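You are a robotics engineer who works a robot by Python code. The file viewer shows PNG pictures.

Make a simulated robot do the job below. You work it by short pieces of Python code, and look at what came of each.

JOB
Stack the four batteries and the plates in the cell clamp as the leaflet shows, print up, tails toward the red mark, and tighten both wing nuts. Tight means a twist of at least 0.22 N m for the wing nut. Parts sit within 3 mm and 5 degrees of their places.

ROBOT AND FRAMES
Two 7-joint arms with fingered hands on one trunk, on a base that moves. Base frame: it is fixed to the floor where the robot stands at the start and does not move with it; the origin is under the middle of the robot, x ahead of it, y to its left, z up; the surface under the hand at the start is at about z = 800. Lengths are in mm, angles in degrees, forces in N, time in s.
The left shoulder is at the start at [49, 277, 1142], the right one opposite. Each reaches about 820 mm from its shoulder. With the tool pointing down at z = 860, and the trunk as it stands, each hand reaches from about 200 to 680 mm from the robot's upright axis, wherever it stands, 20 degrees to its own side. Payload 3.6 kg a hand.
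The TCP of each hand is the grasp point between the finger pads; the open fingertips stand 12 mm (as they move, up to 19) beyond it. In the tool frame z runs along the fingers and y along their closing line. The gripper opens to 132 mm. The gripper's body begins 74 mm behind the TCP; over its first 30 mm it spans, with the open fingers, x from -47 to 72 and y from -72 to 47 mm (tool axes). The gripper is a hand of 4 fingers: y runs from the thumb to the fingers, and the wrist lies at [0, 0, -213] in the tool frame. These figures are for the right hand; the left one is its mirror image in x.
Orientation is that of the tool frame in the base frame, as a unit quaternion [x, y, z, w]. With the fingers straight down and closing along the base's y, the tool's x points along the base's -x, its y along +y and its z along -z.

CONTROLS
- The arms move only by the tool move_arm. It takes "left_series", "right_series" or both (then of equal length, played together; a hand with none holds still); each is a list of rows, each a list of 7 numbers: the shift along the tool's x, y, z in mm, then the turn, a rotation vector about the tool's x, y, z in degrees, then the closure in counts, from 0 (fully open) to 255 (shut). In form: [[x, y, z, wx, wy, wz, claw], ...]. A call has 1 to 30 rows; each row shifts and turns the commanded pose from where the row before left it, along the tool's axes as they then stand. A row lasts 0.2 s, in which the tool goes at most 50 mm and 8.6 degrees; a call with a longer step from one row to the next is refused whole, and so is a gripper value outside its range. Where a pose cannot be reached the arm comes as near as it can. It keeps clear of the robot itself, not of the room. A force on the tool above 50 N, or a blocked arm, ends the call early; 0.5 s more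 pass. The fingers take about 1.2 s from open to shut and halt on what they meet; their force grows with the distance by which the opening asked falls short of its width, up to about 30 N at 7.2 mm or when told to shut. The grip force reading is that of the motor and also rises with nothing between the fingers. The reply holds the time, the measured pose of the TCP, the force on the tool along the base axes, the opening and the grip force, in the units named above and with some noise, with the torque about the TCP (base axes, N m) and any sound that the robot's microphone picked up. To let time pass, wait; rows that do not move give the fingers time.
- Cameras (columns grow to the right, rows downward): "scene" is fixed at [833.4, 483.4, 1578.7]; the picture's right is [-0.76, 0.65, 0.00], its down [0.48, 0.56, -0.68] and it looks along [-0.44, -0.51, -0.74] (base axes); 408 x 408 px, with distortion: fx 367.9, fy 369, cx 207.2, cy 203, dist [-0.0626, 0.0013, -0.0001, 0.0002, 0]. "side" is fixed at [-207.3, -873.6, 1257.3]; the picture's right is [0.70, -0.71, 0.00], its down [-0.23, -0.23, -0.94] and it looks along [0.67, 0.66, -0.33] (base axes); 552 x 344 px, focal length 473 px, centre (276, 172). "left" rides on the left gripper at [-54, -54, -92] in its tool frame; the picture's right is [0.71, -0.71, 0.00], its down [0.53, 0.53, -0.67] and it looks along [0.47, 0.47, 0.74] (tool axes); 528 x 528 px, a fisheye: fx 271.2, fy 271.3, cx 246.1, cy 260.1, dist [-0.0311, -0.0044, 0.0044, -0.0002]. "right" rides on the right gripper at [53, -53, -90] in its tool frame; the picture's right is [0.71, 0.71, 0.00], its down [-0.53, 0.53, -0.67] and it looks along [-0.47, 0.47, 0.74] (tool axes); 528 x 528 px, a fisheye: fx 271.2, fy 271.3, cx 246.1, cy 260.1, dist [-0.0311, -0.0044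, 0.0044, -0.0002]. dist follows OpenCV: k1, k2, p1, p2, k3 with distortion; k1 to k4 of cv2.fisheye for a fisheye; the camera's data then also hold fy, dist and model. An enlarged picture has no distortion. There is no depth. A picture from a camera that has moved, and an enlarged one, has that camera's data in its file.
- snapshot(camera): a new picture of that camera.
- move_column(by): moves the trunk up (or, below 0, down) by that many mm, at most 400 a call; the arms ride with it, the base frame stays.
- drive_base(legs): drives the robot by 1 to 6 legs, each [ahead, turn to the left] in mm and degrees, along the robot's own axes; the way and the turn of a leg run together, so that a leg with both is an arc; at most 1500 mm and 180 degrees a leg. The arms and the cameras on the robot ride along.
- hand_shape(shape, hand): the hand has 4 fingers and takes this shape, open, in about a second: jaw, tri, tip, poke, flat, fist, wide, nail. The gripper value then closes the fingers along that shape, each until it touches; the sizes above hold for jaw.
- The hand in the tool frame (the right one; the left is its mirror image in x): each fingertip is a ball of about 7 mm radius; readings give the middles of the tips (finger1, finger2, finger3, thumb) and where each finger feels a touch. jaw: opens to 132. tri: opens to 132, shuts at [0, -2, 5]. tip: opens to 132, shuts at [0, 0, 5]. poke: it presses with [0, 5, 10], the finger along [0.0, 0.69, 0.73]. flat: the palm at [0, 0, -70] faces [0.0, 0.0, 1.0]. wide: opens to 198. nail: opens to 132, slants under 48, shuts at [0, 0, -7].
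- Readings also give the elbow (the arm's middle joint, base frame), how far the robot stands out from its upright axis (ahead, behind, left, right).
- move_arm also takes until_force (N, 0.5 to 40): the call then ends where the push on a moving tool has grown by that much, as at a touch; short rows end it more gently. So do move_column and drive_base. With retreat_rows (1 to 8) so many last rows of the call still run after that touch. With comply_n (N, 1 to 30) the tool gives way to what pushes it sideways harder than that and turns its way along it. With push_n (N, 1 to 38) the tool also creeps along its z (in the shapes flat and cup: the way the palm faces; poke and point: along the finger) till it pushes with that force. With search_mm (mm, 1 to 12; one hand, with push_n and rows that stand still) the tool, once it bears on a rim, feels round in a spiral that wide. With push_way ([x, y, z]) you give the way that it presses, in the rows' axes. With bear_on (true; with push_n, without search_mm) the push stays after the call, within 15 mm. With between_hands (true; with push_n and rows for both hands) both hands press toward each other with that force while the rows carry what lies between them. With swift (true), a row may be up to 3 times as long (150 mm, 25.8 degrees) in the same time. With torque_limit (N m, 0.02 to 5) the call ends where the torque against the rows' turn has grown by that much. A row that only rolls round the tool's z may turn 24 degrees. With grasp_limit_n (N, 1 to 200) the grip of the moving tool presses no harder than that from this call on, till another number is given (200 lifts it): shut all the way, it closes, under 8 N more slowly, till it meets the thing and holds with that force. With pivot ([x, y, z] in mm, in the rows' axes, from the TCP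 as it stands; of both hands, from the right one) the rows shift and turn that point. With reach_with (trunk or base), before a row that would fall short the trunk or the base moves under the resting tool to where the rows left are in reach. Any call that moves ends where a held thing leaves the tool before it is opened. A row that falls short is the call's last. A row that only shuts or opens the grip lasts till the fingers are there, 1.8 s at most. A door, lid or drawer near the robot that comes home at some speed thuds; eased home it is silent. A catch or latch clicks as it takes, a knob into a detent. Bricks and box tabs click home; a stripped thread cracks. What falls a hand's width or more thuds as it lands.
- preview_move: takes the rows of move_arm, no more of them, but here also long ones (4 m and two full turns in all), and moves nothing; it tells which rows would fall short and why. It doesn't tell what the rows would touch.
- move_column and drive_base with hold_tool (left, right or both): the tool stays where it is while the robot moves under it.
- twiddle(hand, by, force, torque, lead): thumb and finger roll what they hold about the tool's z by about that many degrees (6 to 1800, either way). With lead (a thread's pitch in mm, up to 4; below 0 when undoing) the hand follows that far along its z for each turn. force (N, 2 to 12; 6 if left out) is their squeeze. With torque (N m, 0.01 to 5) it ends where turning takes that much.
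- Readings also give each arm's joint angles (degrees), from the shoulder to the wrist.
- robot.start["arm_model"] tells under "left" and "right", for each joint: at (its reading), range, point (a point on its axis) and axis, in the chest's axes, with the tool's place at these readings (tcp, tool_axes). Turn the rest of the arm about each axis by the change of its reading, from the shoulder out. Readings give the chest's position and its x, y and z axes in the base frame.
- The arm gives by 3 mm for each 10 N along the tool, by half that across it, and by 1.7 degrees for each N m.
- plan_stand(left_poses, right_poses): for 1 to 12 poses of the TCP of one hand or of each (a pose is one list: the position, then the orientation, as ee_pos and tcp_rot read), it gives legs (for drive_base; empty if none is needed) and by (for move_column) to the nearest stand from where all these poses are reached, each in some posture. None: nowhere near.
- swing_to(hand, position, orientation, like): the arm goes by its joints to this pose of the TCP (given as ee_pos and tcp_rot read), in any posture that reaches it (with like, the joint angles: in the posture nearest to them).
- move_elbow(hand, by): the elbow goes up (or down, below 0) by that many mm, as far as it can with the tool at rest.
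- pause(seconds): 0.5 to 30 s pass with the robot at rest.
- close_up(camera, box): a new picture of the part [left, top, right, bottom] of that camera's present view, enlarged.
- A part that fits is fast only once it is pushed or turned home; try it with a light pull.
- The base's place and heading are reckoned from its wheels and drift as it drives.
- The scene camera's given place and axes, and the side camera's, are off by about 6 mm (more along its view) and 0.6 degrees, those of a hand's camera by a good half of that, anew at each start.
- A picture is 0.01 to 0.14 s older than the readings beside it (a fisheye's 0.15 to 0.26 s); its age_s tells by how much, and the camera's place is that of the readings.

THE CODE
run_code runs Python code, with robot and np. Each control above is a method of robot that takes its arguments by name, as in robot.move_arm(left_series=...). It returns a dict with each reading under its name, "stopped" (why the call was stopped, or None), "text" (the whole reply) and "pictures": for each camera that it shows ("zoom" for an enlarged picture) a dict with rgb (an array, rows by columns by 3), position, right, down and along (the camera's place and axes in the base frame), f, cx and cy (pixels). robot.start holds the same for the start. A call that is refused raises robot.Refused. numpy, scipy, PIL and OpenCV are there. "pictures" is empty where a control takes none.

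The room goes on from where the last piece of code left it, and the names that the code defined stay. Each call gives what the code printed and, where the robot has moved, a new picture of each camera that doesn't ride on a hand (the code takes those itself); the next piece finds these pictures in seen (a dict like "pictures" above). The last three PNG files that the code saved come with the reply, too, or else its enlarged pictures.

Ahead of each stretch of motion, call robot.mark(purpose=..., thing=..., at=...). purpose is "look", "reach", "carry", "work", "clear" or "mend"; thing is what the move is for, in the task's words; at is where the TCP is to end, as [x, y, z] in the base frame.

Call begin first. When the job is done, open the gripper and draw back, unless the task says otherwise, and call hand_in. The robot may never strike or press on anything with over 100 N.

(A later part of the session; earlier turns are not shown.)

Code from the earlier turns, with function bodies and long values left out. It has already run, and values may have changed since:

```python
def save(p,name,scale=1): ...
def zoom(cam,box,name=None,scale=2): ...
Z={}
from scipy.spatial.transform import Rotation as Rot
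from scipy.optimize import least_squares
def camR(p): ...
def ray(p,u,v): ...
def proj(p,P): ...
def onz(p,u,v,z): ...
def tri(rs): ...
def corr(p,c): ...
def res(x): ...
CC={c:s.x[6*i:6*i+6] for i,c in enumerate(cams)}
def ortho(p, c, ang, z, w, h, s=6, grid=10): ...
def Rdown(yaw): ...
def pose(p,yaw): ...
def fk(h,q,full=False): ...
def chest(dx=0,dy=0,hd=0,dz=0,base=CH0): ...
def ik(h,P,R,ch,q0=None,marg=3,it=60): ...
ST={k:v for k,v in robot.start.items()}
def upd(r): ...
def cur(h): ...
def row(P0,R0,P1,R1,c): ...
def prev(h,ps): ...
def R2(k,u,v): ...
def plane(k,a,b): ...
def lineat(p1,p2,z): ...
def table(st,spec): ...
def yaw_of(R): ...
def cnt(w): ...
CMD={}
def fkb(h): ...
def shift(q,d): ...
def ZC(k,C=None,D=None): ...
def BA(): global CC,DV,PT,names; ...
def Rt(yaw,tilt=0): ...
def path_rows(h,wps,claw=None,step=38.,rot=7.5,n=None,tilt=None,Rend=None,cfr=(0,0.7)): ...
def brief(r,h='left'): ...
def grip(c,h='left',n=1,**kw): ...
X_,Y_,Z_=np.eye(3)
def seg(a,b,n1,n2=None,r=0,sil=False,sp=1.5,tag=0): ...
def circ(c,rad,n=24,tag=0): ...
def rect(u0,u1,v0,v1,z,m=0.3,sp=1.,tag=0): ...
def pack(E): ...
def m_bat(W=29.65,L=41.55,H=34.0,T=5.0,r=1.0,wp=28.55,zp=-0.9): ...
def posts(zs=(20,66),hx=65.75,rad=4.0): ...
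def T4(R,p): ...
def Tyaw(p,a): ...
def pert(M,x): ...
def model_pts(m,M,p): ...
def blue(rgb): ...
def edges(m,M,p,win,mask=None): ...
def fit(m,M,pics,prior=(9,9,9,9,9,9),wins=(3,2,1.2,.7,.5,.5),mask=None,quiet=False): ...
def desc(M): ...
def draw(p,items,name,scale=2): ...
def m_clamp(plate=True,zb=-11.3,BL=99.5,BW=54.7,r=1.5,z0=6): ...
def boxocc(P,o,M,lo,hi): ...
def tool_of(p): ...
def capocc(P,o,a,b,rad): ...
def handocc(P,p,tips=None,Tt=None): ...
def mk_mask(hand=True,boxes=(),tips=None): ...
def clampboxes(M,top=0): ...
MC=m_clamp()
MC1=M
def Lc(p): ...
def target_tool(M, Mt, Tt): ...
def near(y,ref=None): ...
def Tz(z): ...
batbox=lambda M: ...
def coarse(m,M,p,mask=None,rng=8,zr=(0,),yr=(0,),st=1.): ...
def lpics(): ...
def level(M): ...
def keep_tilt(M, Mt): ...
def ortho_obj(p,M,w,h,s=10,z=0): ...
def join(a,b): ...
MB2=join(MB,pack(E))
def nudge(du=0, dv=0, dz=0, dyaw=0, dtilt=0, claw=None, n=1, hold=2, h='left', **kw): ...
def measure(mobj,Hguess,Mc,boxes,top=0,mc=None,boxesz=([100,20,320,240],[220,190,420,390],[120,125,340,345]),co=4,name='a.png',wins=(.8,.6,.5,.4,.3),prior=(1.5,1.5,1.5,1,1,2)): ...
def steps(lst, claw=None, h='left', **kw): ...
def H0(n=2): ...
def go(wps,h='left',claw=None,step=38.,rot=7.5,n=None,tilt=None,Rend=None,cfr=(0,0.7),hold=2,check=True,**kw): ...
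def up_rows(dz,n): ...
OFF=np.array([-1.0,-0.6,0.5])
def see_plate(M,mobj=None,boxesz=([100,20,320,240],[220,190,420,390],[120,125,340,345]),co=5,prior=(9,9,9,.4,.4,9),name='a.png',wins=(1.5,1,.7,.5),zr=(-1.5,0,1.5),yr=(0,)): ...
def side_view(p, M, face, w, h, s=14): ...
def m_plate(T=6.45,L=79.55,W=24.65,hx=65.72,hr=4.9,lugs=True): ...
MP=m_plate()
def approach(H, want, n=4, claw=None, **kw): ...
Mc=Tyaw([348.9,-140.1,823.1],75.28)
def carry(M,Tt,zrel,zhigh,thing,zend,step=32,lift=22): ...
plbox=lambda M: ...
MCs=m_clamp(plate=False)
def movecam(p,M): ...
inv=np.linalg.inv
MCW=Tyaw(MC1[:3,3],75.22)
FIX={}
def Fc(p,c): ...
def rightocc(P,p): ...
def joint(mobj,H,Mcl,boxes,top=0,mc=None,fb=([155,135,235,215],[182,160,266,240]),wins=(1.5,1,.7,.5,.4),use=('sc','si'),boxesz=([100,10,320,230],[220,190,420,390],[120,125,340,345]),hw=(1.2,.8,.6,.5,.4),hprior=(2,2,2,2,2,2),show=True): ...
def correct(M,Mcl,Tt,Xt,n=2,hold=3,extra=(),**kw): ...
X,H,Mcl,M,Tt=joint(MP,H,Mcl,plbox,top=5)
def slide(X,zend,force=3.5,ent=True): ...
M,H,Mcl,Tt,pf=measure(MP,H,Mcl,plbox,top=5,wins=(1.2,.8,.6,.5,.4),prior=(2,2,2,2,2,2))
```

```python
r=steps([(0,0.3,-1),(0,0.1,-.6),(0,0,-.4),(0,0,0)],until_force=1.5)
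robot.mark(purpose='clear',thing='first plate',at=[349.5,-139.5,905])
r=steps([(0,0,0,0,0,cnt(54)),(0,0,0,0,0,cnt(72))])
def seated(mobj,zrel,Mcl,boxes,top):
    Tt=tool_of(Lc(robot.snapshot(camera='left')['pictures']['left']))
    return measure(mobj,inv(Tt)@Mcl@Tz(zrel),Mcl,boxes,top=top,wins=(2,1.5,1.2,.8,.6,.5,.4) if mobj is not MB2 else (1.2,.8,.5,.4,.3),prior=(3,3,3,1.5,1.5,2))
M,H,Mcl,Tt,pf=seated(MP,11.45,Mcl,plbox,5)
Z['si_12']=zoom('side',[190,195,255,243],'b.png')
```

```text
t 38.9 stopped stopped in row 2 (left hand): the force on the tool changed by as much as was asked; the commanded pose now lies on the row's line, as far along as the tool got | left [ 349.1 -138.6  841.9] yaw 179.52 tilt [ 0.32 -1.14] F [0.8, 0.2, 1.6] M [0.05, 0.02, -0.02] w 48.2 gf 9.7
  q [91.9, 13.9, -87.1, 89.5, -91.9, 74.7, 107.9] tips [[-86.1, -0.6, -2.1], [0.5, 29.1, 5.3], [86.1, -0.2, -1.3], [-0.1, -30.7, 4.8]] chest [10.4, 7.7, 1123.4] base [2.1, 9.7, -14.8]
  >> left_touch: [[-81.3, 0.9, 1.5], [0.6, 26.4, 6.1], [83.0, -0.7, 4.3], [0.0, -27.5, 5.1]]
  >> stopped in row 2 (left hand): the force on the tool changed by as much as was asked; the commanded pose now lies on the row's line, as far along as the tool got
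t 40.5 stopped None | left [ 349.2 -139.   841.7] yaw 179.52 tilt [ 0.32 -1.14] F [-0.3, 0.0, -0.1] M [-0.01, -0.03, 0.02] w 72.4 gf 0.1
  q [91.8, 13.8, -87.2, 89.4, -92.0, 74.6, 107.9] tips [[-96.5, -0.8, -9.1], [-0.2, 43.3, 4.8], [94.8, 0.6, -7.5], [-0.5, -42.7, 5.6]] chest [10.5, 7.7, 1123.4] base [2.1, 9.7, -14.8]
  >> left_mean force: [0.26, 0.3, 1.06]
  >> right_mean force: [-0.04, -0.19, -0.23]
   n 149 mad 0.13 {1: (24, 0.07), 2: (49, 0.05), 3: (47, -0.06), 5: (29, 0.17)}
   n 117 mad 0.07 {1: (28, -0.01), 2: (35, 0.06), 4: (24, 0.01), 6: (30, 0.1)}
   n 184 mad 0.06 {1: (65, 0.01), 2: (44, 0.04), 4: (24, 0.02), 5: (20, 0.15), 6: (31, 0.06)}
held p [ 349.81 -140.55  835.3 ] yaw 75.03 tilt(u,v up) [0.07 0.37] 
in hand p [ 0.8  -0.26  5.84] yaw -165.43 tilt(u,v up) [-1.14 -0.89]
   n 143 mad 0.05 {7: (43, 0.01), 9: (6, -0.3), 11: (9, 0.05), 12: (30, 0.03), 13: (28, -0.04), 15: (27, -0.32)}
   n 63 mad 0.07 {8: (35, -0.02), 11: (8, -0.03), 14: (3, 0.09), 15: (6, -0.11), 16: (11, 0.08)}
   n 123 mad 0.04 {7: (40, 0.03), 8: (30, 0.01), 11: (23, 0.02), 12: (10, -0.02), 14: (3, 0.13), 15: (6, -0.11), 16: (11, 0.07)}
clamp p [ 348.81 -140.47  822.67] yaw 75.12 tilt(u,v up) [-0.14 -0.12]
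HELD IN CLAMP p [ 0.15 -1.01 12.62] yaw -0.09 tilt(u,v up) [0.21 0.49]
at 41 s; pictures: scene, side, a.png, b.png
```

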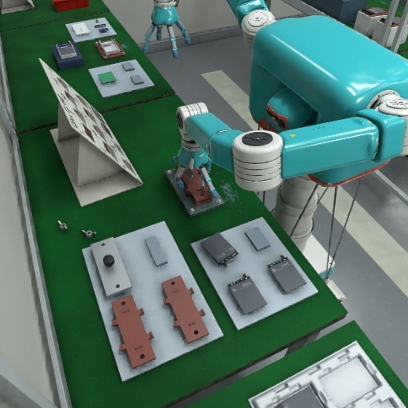

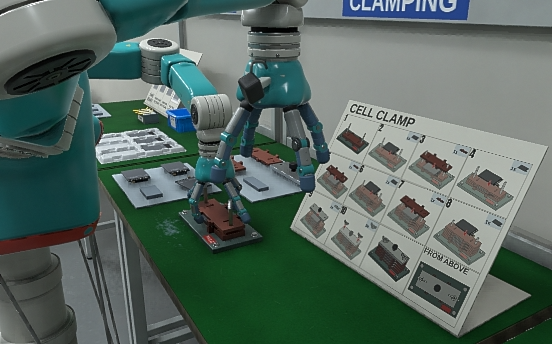

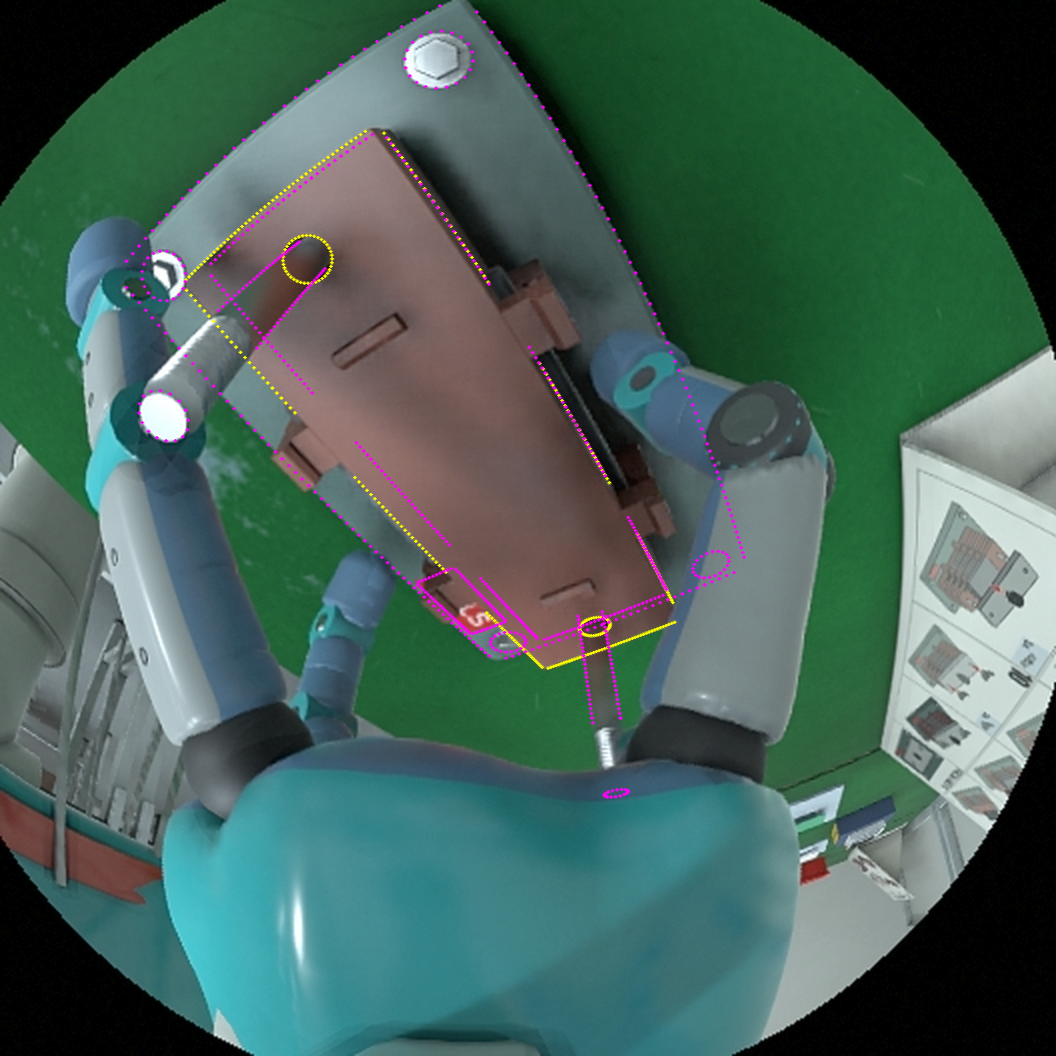

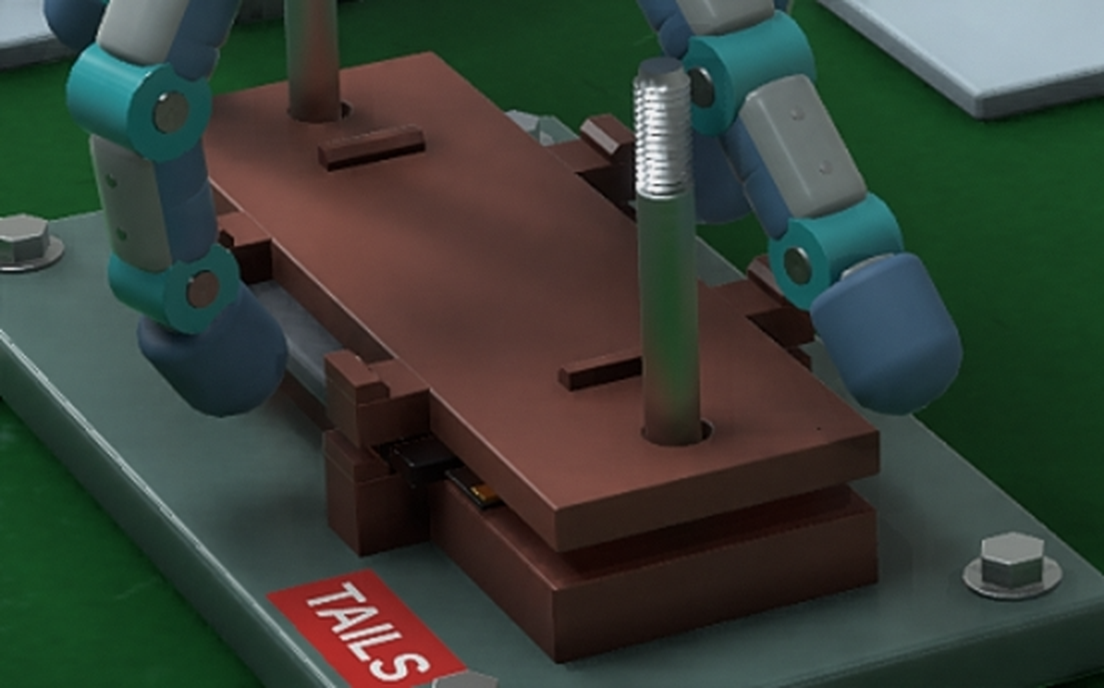

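```python
def leave_to(p,yaw,thing,zgrasp,zh=850,claw=None,ztop=922,step=34):
    P,R=cur('left'); y0=near(yaw_of(R)); CMD['left']['yaw']=y0
    d=np.r_[p[:2],0]-np.r_[P[:2],0]; L=np.linalg.norm(d); e=d/L
    robot.mark(purpose='reach',thing=thing,at=[p[0],p[1],zgrasp])
    w=[((P[0],P[1],P[2]+18),y0),((P[0],P[1],max(897,P[2]+25)),y0),(np.r_[(P+e*30)[:2],ztop],y0+(yaw-y0)*.03),(np.r_[(P+e*(L-45))[:2],ztop-12],y0+(yaw-y0)*.9),((p[0],p[1],zh),yaw)]
    return go(w,tilt=0,step=step,claw=claw,cfr=(0.3,0.8),hold=3)
b=np.array([372.2,246.4,819.7])+OFF
leave_to(b,182.2,'second battery',823,claw=cnt(78))
M,H,Tt=see_plate(Tyaw(b,75.16),MB2,co=6,prior=(9,9,9,1,1,9),boxesz=([120,110,340,330],),wins=(1.2,.8,.5,.4,.3))
def fixed_fit(mobj,X,wins=(1.5,1,.7,.5,.4),prior=(3,3,3,1,1,1),mask=None):
    fs=[Fc(zoom('scene',[158,145,230,217]),'sc'),Fc(zoom('side',[182,178,266,245]),'si')]
    X=fit(mobj,X,fs,wins=wins,prior=prior,mask=mask); print('FIXED',desc(X)); draw(fs[0],[(mobj,X,(255,255,0))],'b.png'); draw(fs[1],[(mobj,X,(255,255,0))],'c.png'); return X
def postmask(P,p):
    out=np.zeros(len(P),bool)
    for s in (1,-1): out|=capocc(P,p['position'],np.array([s*65.7,0,P[:,2].max()+3]),np.array([s*65.7,0,66.]),4.6)
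    return ~out
XP1=fixed_fit(MP,T4(np.eye(3),[0.1,-1,12.2]),mask=postmask)
```

```text
t 44.4 stopped None | left [372.4 246.3 849.1] yaw -177.89 tilt [-0.16 -0.33] F [-0.1, 0.1, -0.3] M [-0.01, 0.02, 0.04] w 76.6 gf 0.0
  q [72.8, 87.4, -89.1, 139.5, -101.5, 67.3, 86.3] tips [[-96.5, -0.8, -9.1], [1.0, 45.0, 4.8], [96.1, -0.1, -8.8], [0.7, -44.5, 4.4]] chest [10.3, 7.8, 1123.3] base [2.1, 9.7, -14.8]
  >> left_mean force: [0.19, 0.28, -0.07]
  >> right_mean force: [0.1, 0.07, 0.16]
   n 311 mad 0.05 {1: (46, 0.05), 2: (44, 0.03), 3: (32, -0.02), 4: (27, -0.02), 5: (7, -0.08), 6: (35, 0.05), 20: (120, 0.0)}
part p [371.75 246.47 821.4 ] yaw 75.02 tilt(u,v up) [0.64 0.47] 
in tool p [-0.84  0.52 28.51] yaw -162.68 tilt(u,v up) [-0.8  -0.48] 
tool [372.32 245.74 849.91]
   n 260 mad 0.19 {1: (62, 0.15), 2: (62, 0.21), 3: (47, 0.17), 4: (38, 0.47), 5: (25, 0.02), 6: (26, -0.15)}
   n 271 mad 0.10 {1: (75, 0.07), 2: (60, 0.08), 3: (37, 0.08), 4: (47, 0.19), 5: (26, -0.1), 6: (26, -0.12)}
FIXED p [ 0.28 -0.84 12.15] yaw -0.03 tilt(u,v up) [ 0.09 -0.24]
at 44 s; pictures: scene, side, a.png, b.png, c.png
```

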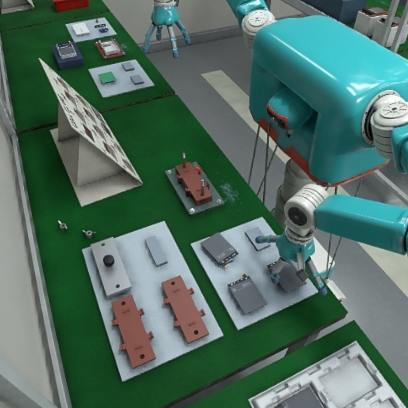

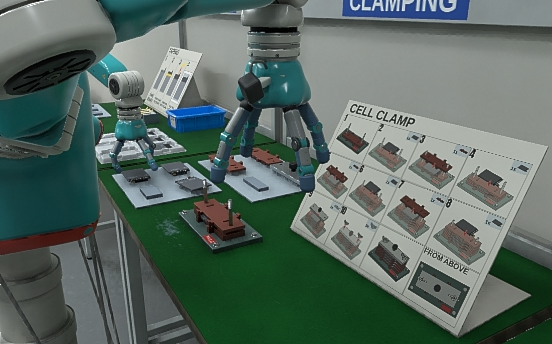

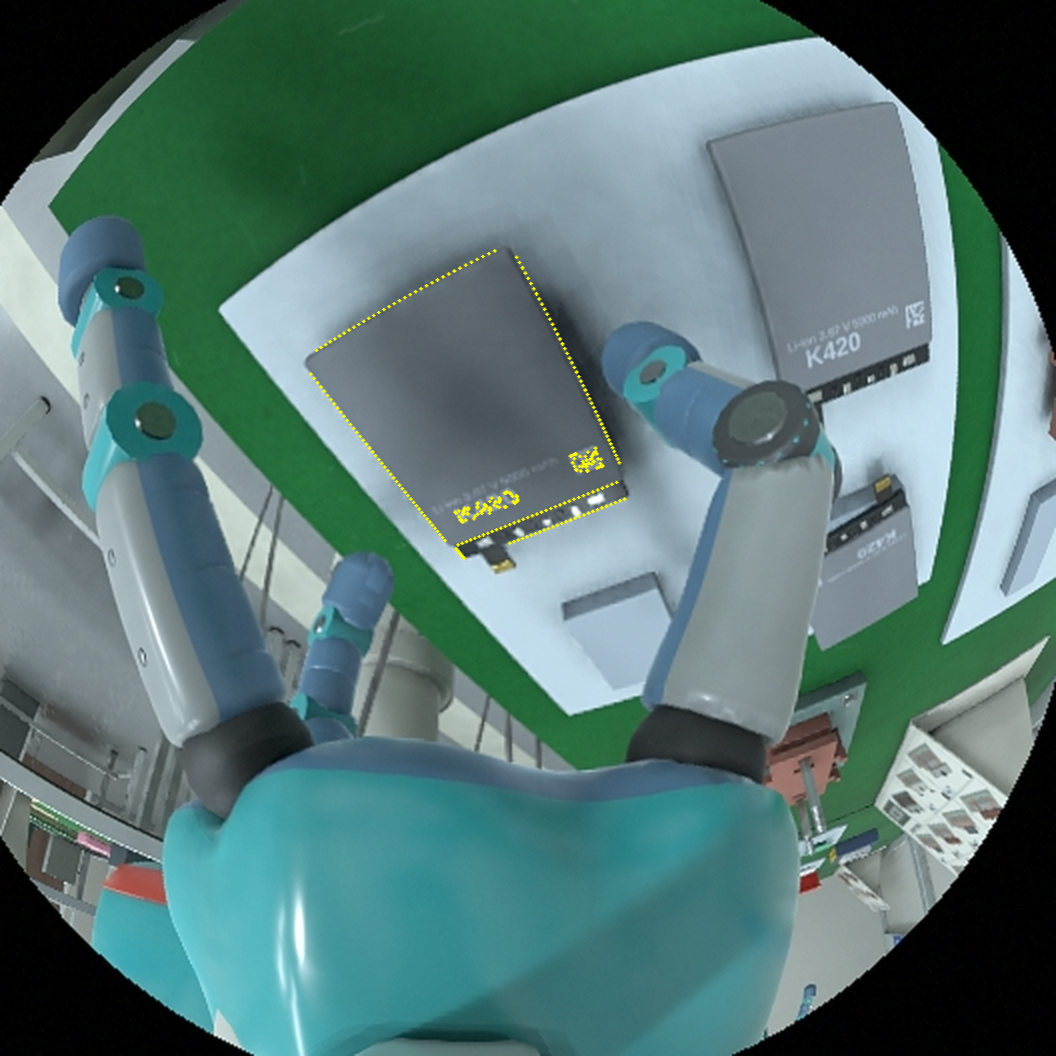

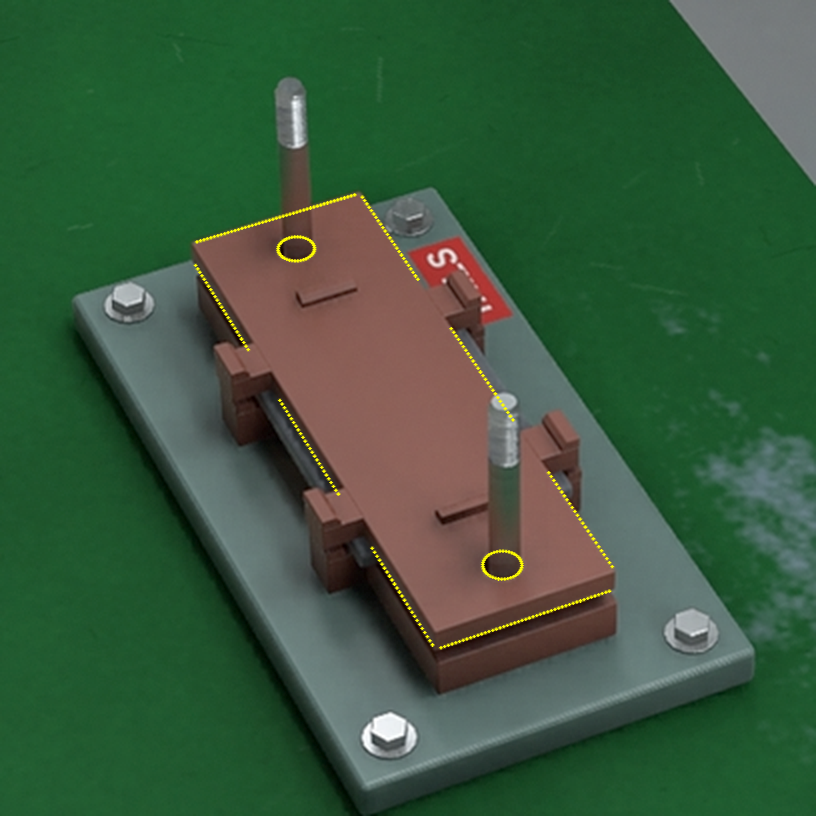

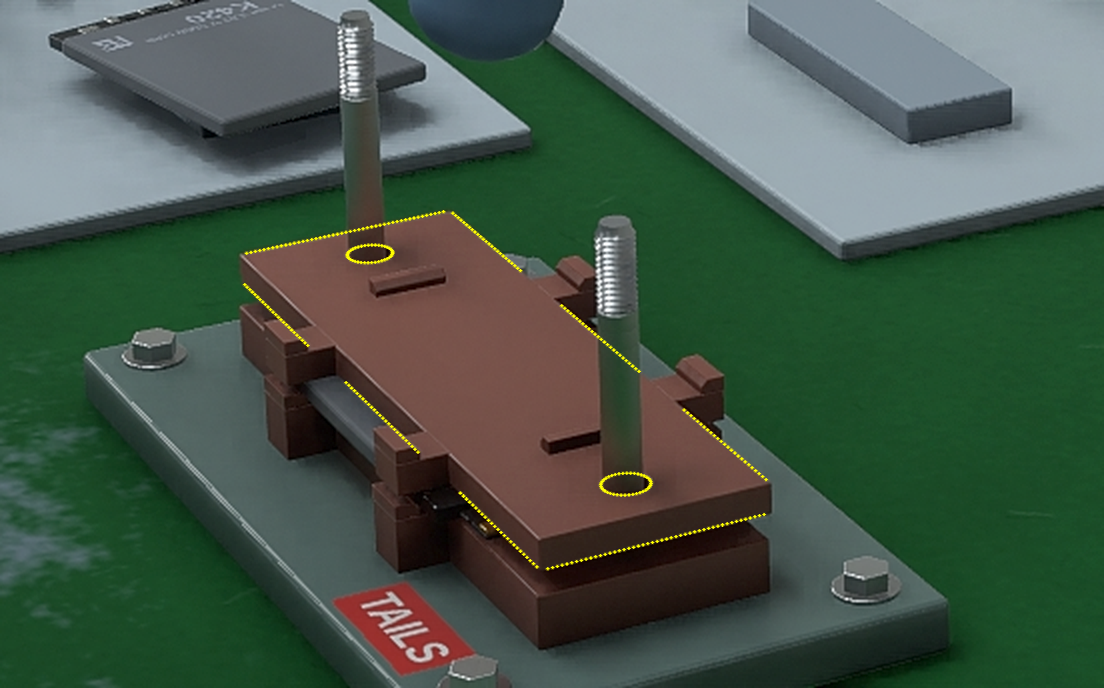

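```python
def pick(H,want,mobj,w,kw,claw=None,tol=1.3):
    approach(H,want,claw=claw,until_force=3)
    H1=H.copy(); H1[:3,3]=want
    pf=Lc(robot.snapshot(camera='left')['pictures']['left'])
    M,H,Tt=see_plate(tool_of(pf)@H1,mobj,co=2,prior=(9,9,9,1,1,9),**kw)
    e=H[:3,3]-want
    if abs(e[2])>0.8 or np.abs(e).max()>tol:
        c=CMD['left']['claw']; r=upd(robot.move_arm(left_series=[[float(e[0]),float(e[1]),float(e[2]),0,0,0,c]])); brief(r)
    r=grip(cnt(w),n=4,grasp_limit_n=10)
    return see_plate(M,mobj,co=2,yr=(0,1,2,3,4,5),prior=(9,9,9,2,2,9),**kw)
KB=dict(boxesz=([120,125,340,345],),wins=(1.2,.8,.5,.4,.3))
M,H,Tt=pick(H,np.array([0.3,1.0,3.0]),MB2,53,KB,claw=cnt(74))
```

```text
t 45.9 stopped None | left [373. 247. 823.] yaw -177.89 tilt [-0.16 -0.33] F [0.4, 1.0, -0.1] M [-0.02, 0.04, -0.03] w 74.0 gf 0.2
  q [69.2, 85.2, -90.5, 137.8, -106.3, 65.4, 87.4] tips [[-97.1, -0.2, -9.1], [0.5, 43.8, 5.1], [94.4, 0.0, -8.0], [0.2, -44.0, 5.0]] chest [10.3, 7.8, 1123.3] base [2.1, 9.7, -14.8]
   n 293 mad 0.03 {1: (41, 0.03), 2: (34, 0.01), 3: (30, 0.01), 4: (27, -0.06), 5: (7, -0.07), 6: (34, 0.01), 20: (120, -0.0)}
part p [371.22 246.19 818.4 ] yaw 74.98 tilt(u,v up) [0.57 0.37] 
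in tool p [0.43 0.54 4.12] yaw -162.71 tilt(u,v up) [-0.81 -0.38] 
tool [371.74 246.66 822.52]
t 46.4 stopped None | left [372.6 246.7 821.9] yaw -177.89 tilt [ 0.01 -0.32] F [0.9, -1.2, -0.2] M [0.01, -0.02, 0.0] w 74.0 gf 0.0
  q [69.2, 85.1, -90.5, 137.7, -106.4, 65.3, 87.4] tips [[-97.1, -0.2, -9.1], [0.5, 43.8, 5.1], [94.4, 0.0, -8.0], [0.2, -44.0, 5.0]] chest [10.3, 7.8, 1123.3] base [2.1, 9.7, -14.8]
t 48.3 stopped None | left [372.5 246.7 821.9] yaw -177.89 tilt [ 0.01 -0.32] F [0.2, 0.3, -0.5] M [0.0, 0.02, -0.01] w 57.7 gf 10.4
  q [69.2, 85.1, -90.5, 137.7, -106.4, 65.3, 87.4] tips [[-85.0, 0.5, 0.0], [-0.3, 35.1, 5.1], [81.2, -0.9, 1.7], [-0.7, -36.4, 4.4]] chest [10.3, 7.8, 1123.3] base [2.1, 9.7, -14.8]
  >> left_mean force: [0.04, -0.05, 0.05]
  >> left_touch: [-, [1.4, 30.7, 5.2], -, [-0.4, -32.3, 5.0]]
  >> right_mean force: [-0.08, 0.07, 0.02]
   n 277 mad 0.03 {1: (31, 0.02), 2: (29, 0.01), 3: (30, 0.01), 4: (26, -0.08), 5: (7, -0.08), 6: (34, 0.02), 20: (120, 0.0)}
part p [373.06 246.65 820.52] yaw 77.94 tilt(u,v up) [0.46 0.34] 
in tool p [0.5  0.36 2.21] yaw -165.63 tilt(u,v up) [-0.77 -0.44] 
tool [373.4  247.18 822.73]
at 48 s; pictures: scene, side, a.png
```

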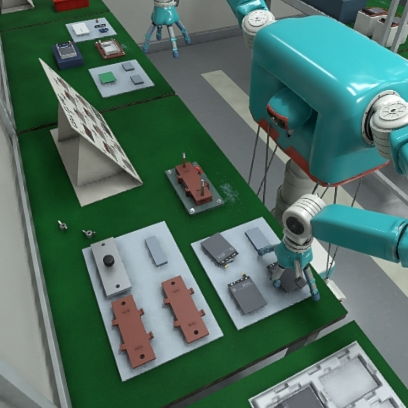

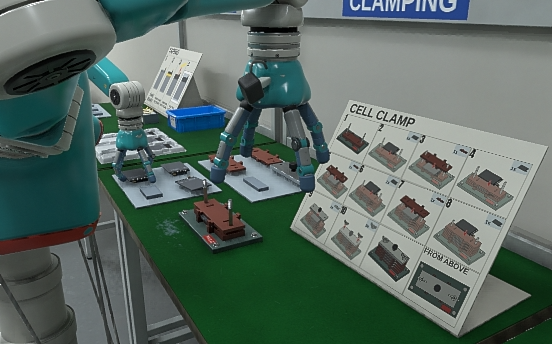

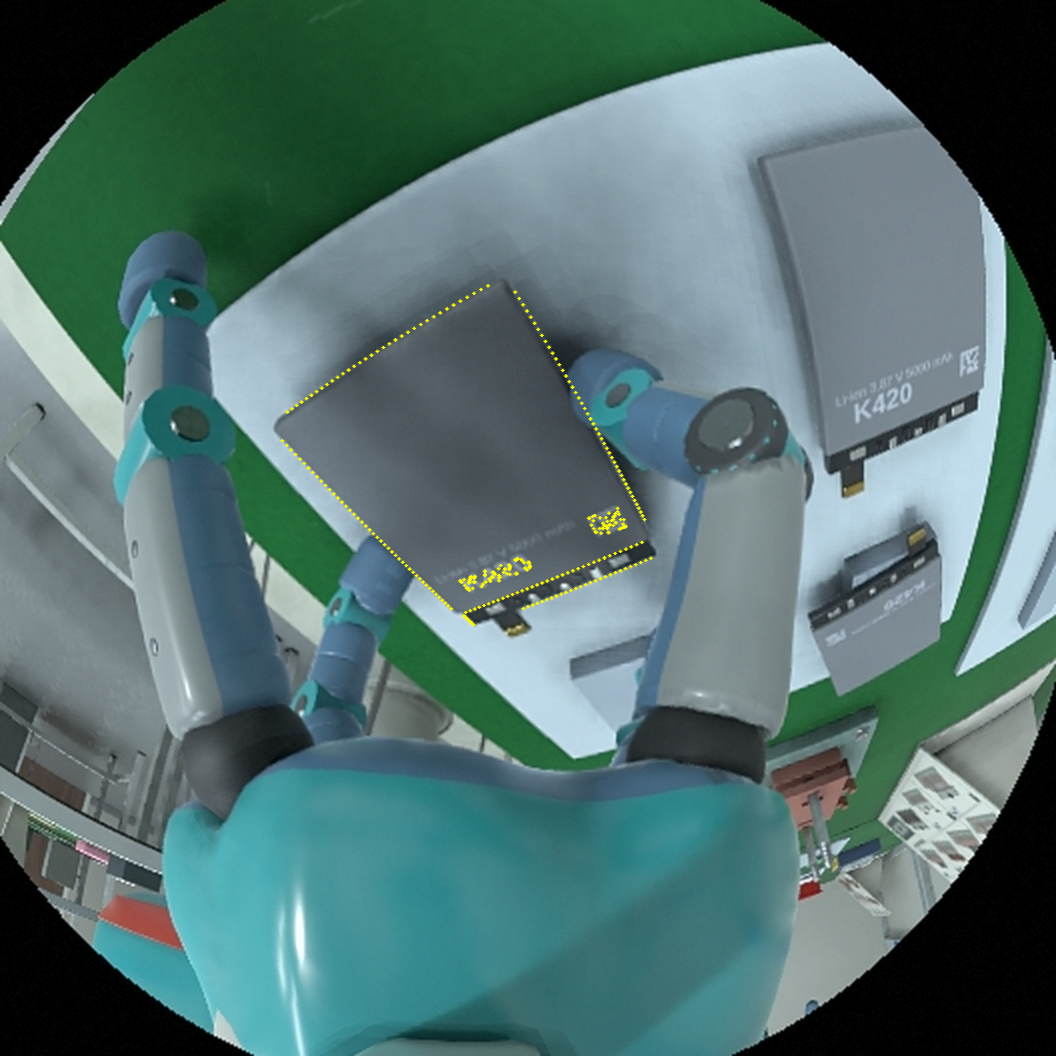

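```python
Mc=Tyaw([348.7,-140.6,822.9],75.2)
carry(M,Tt,80,918,'second battery',843)
X,H,Mcl,M,Tt=joint(MB2,H,Mc,batbox,top=12.2,hw=(1.2,.8,.5,.4,.3),hprior=(1.5,1.5,1.5,1,1,2),mc=MCs)
```

```text
t 52.2 stopped None | left [ 349.8 -140.6  902.6] yaw 179.68 tilt [ 0.24 -0.08] F [-0.4, -0.1, -0.1] M [-0.01, 0.0, 0.01] w 57.5 gf 9.8
  q [97.3, 15.8, -81.8, 90.2, -86.0, 80.8, 107.5] tips [[-77.3, -0.1, 4.8], [-0.3, 35.1, 5.1], [78.2, 0.3, 3.2], [0.7, -35.4, 4.4]] chest [11.6, 7.9, 1120.4] base [2.1, 9.7, -14.8]
  >> left_mean force: [-0.38, -0.19, -0.78]
  >> left_touch: [-, [0.9, 31.0, 5.0], -, [-0.8, -32.6, 5.5]]
  >> right_mean force: [-0.21, -0.04, 0.14]
in hand p [0.47 0.32 2.29] yaw -166.20 tilt(u,v up) [-0.52 -0.49]
hand cam only p [-1.89 -0.32 77.44] yaw 0.77 tilt(u,v up) [0.6  0.29]
   n 52 {1: (9, 0.2), 2: (13, -0.1), 3: (29, 0.07), 20: (1, -0.1)}
   n 136 {1: (10, 0.03), 2: (3, 0.01), 3: (8, -0.43), 20: (115, 0.01)}
clamp p [ 348.2  -140.17  822.5 ] yaw 75.18 tilt(u,v up) [ 0.08 -0.02]
JOINT p [-1.63 -0.47 77.69] yaw 0.78 tilt(u,v up) [0.42 0.39] | ends [-1.64  0.42 78.17] [-1.61 -1.36 77.21]
at 52 s; pictures: scene, side, a.png, b.png, c.png
```

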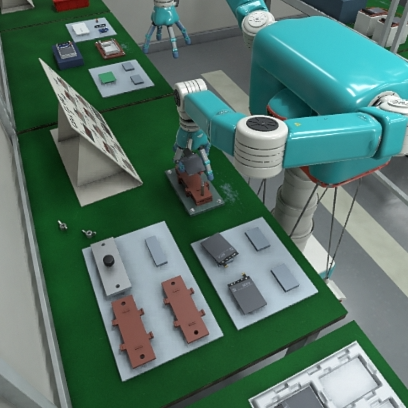

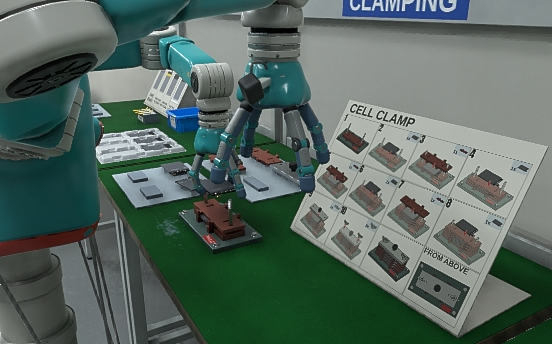

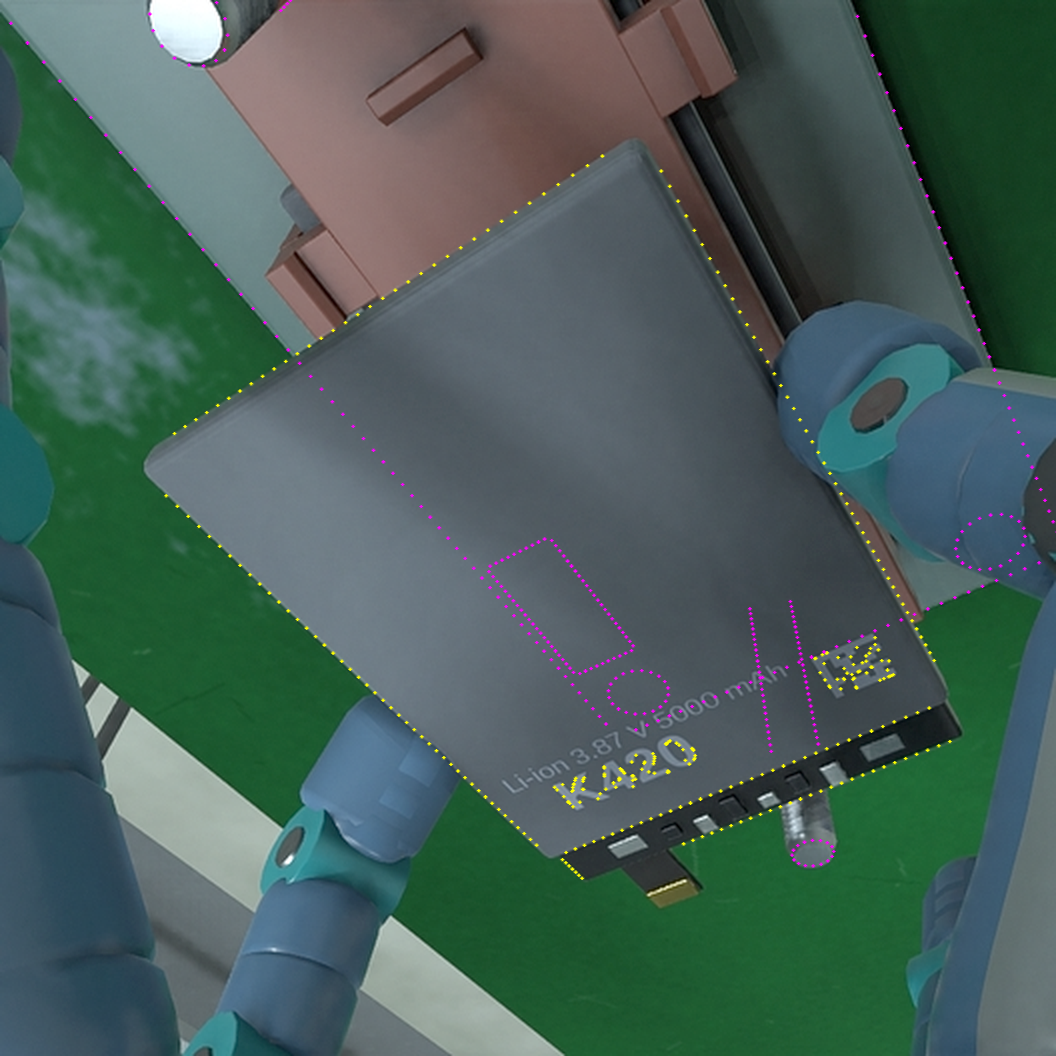

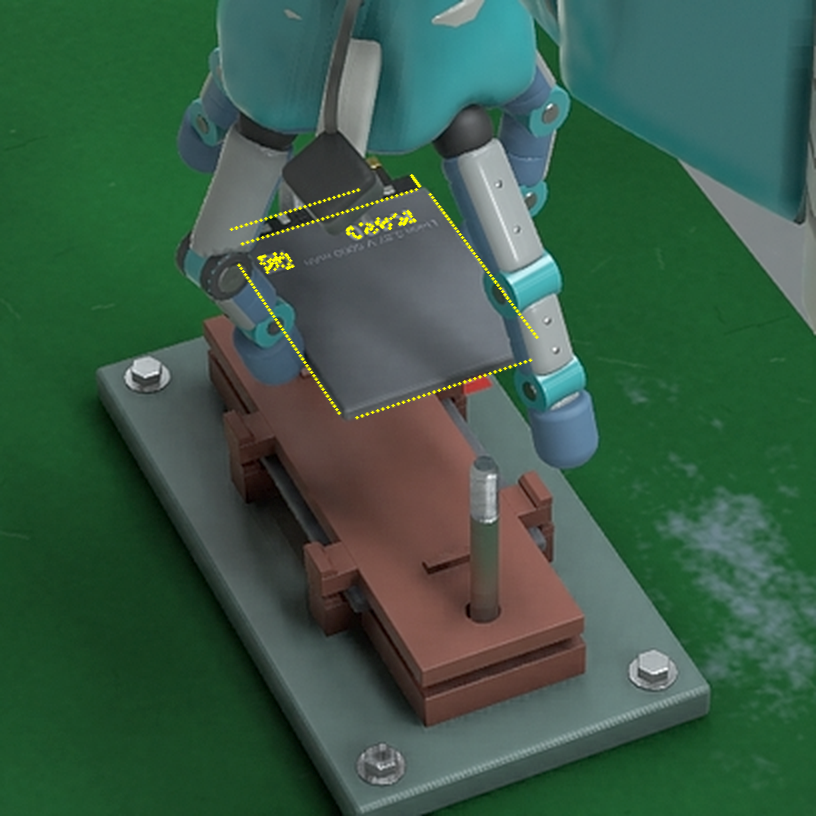

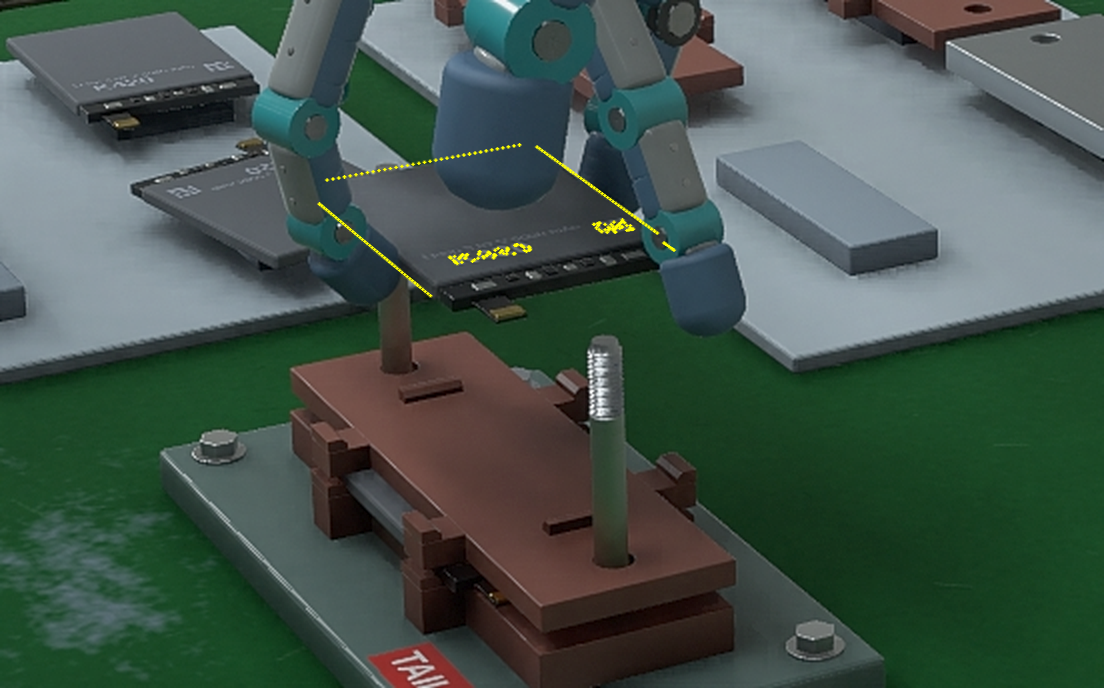

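```python
def down_to(X,Xp,zend,force=3.5):
    Y=X.copy(); Y[:2,3]-=Xp[:2,3]*np.array([1,.7]); Y[:3,:3]=Rot.from_euler('z',-np.arctan2(Xp[1,0],Xp[0,0])).as_matrix()@X[:3,:3]
    return slide(Y,zend,force,ent=False)
r=down_to(X,XP1,24.5)
X,H,Mcl,M,Tt=joint(MB2,H,Mcl,batbox,top=12.2,hw=(.8,.5,.4,.3),hprior=(1.5,1.5,1.5,1,1,2),mc=MCs,fb=([155,140,235,220],[182,178,266,245]))
```

```text
t 55.6 stopped None | left [ 349.5 -139.6  849.2] yaw 178.70 tilt [ 0.16 -0.  ] F [0.3, -0.4, -0.7] M [-0.01, 0.03, 0.03] w 57.4 gf 10.2
  q [92.7, 13.8, -86.1, 89.0, -90.7, 76.7, 106.7] tips [[-77.3, -0.1, 4.8], [-0.3, 35.1, 5.1], [78.2, 0.3, 3.2], [0.7, -35.4, 4.4]] chest [11.6, 7.9, 1120.4] base [2.1, 9.7, -14.8]
  >> left_mean force: [0.3, -0.28, -0.72]
  >> left_touch: [-, [1.2, 31.6, 5.7], -, [-1.2, -32.1, 4.8]]
  >> right_mean force: [-0.35, 0.17, -0.14]
in hand p [0.49 0.3  2.32] yaw -166.23 tilt(u,v up) [-0.54 -0.51]
hand cam only p [ 0.47  0.08 25.08] yaw -0.16 tilt(u,v up) [0.6  0.48]
   n 29 {2: (6, -0.02), 3: (23, 0.04)}
   n 126 {1: (8, 0.23), 2: (13, -0.0), 3: (28, -0.34), 20: (77, 0.0)}
clamp p [ 350.02 -140.94  823.34] yaw 75.27 tilt(u,v up) [ 0.11 -0.23]
JOINT p [ 0.5   0.04 24.86] yaw -0.21 tilt(u,v up) [0.37 0.63] | ends [ 0.5  -0.21 25.28] [ 0.51  0.28 24.44]
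at 56 s; pictures: scene, side, a.png, b.png, c.png
```

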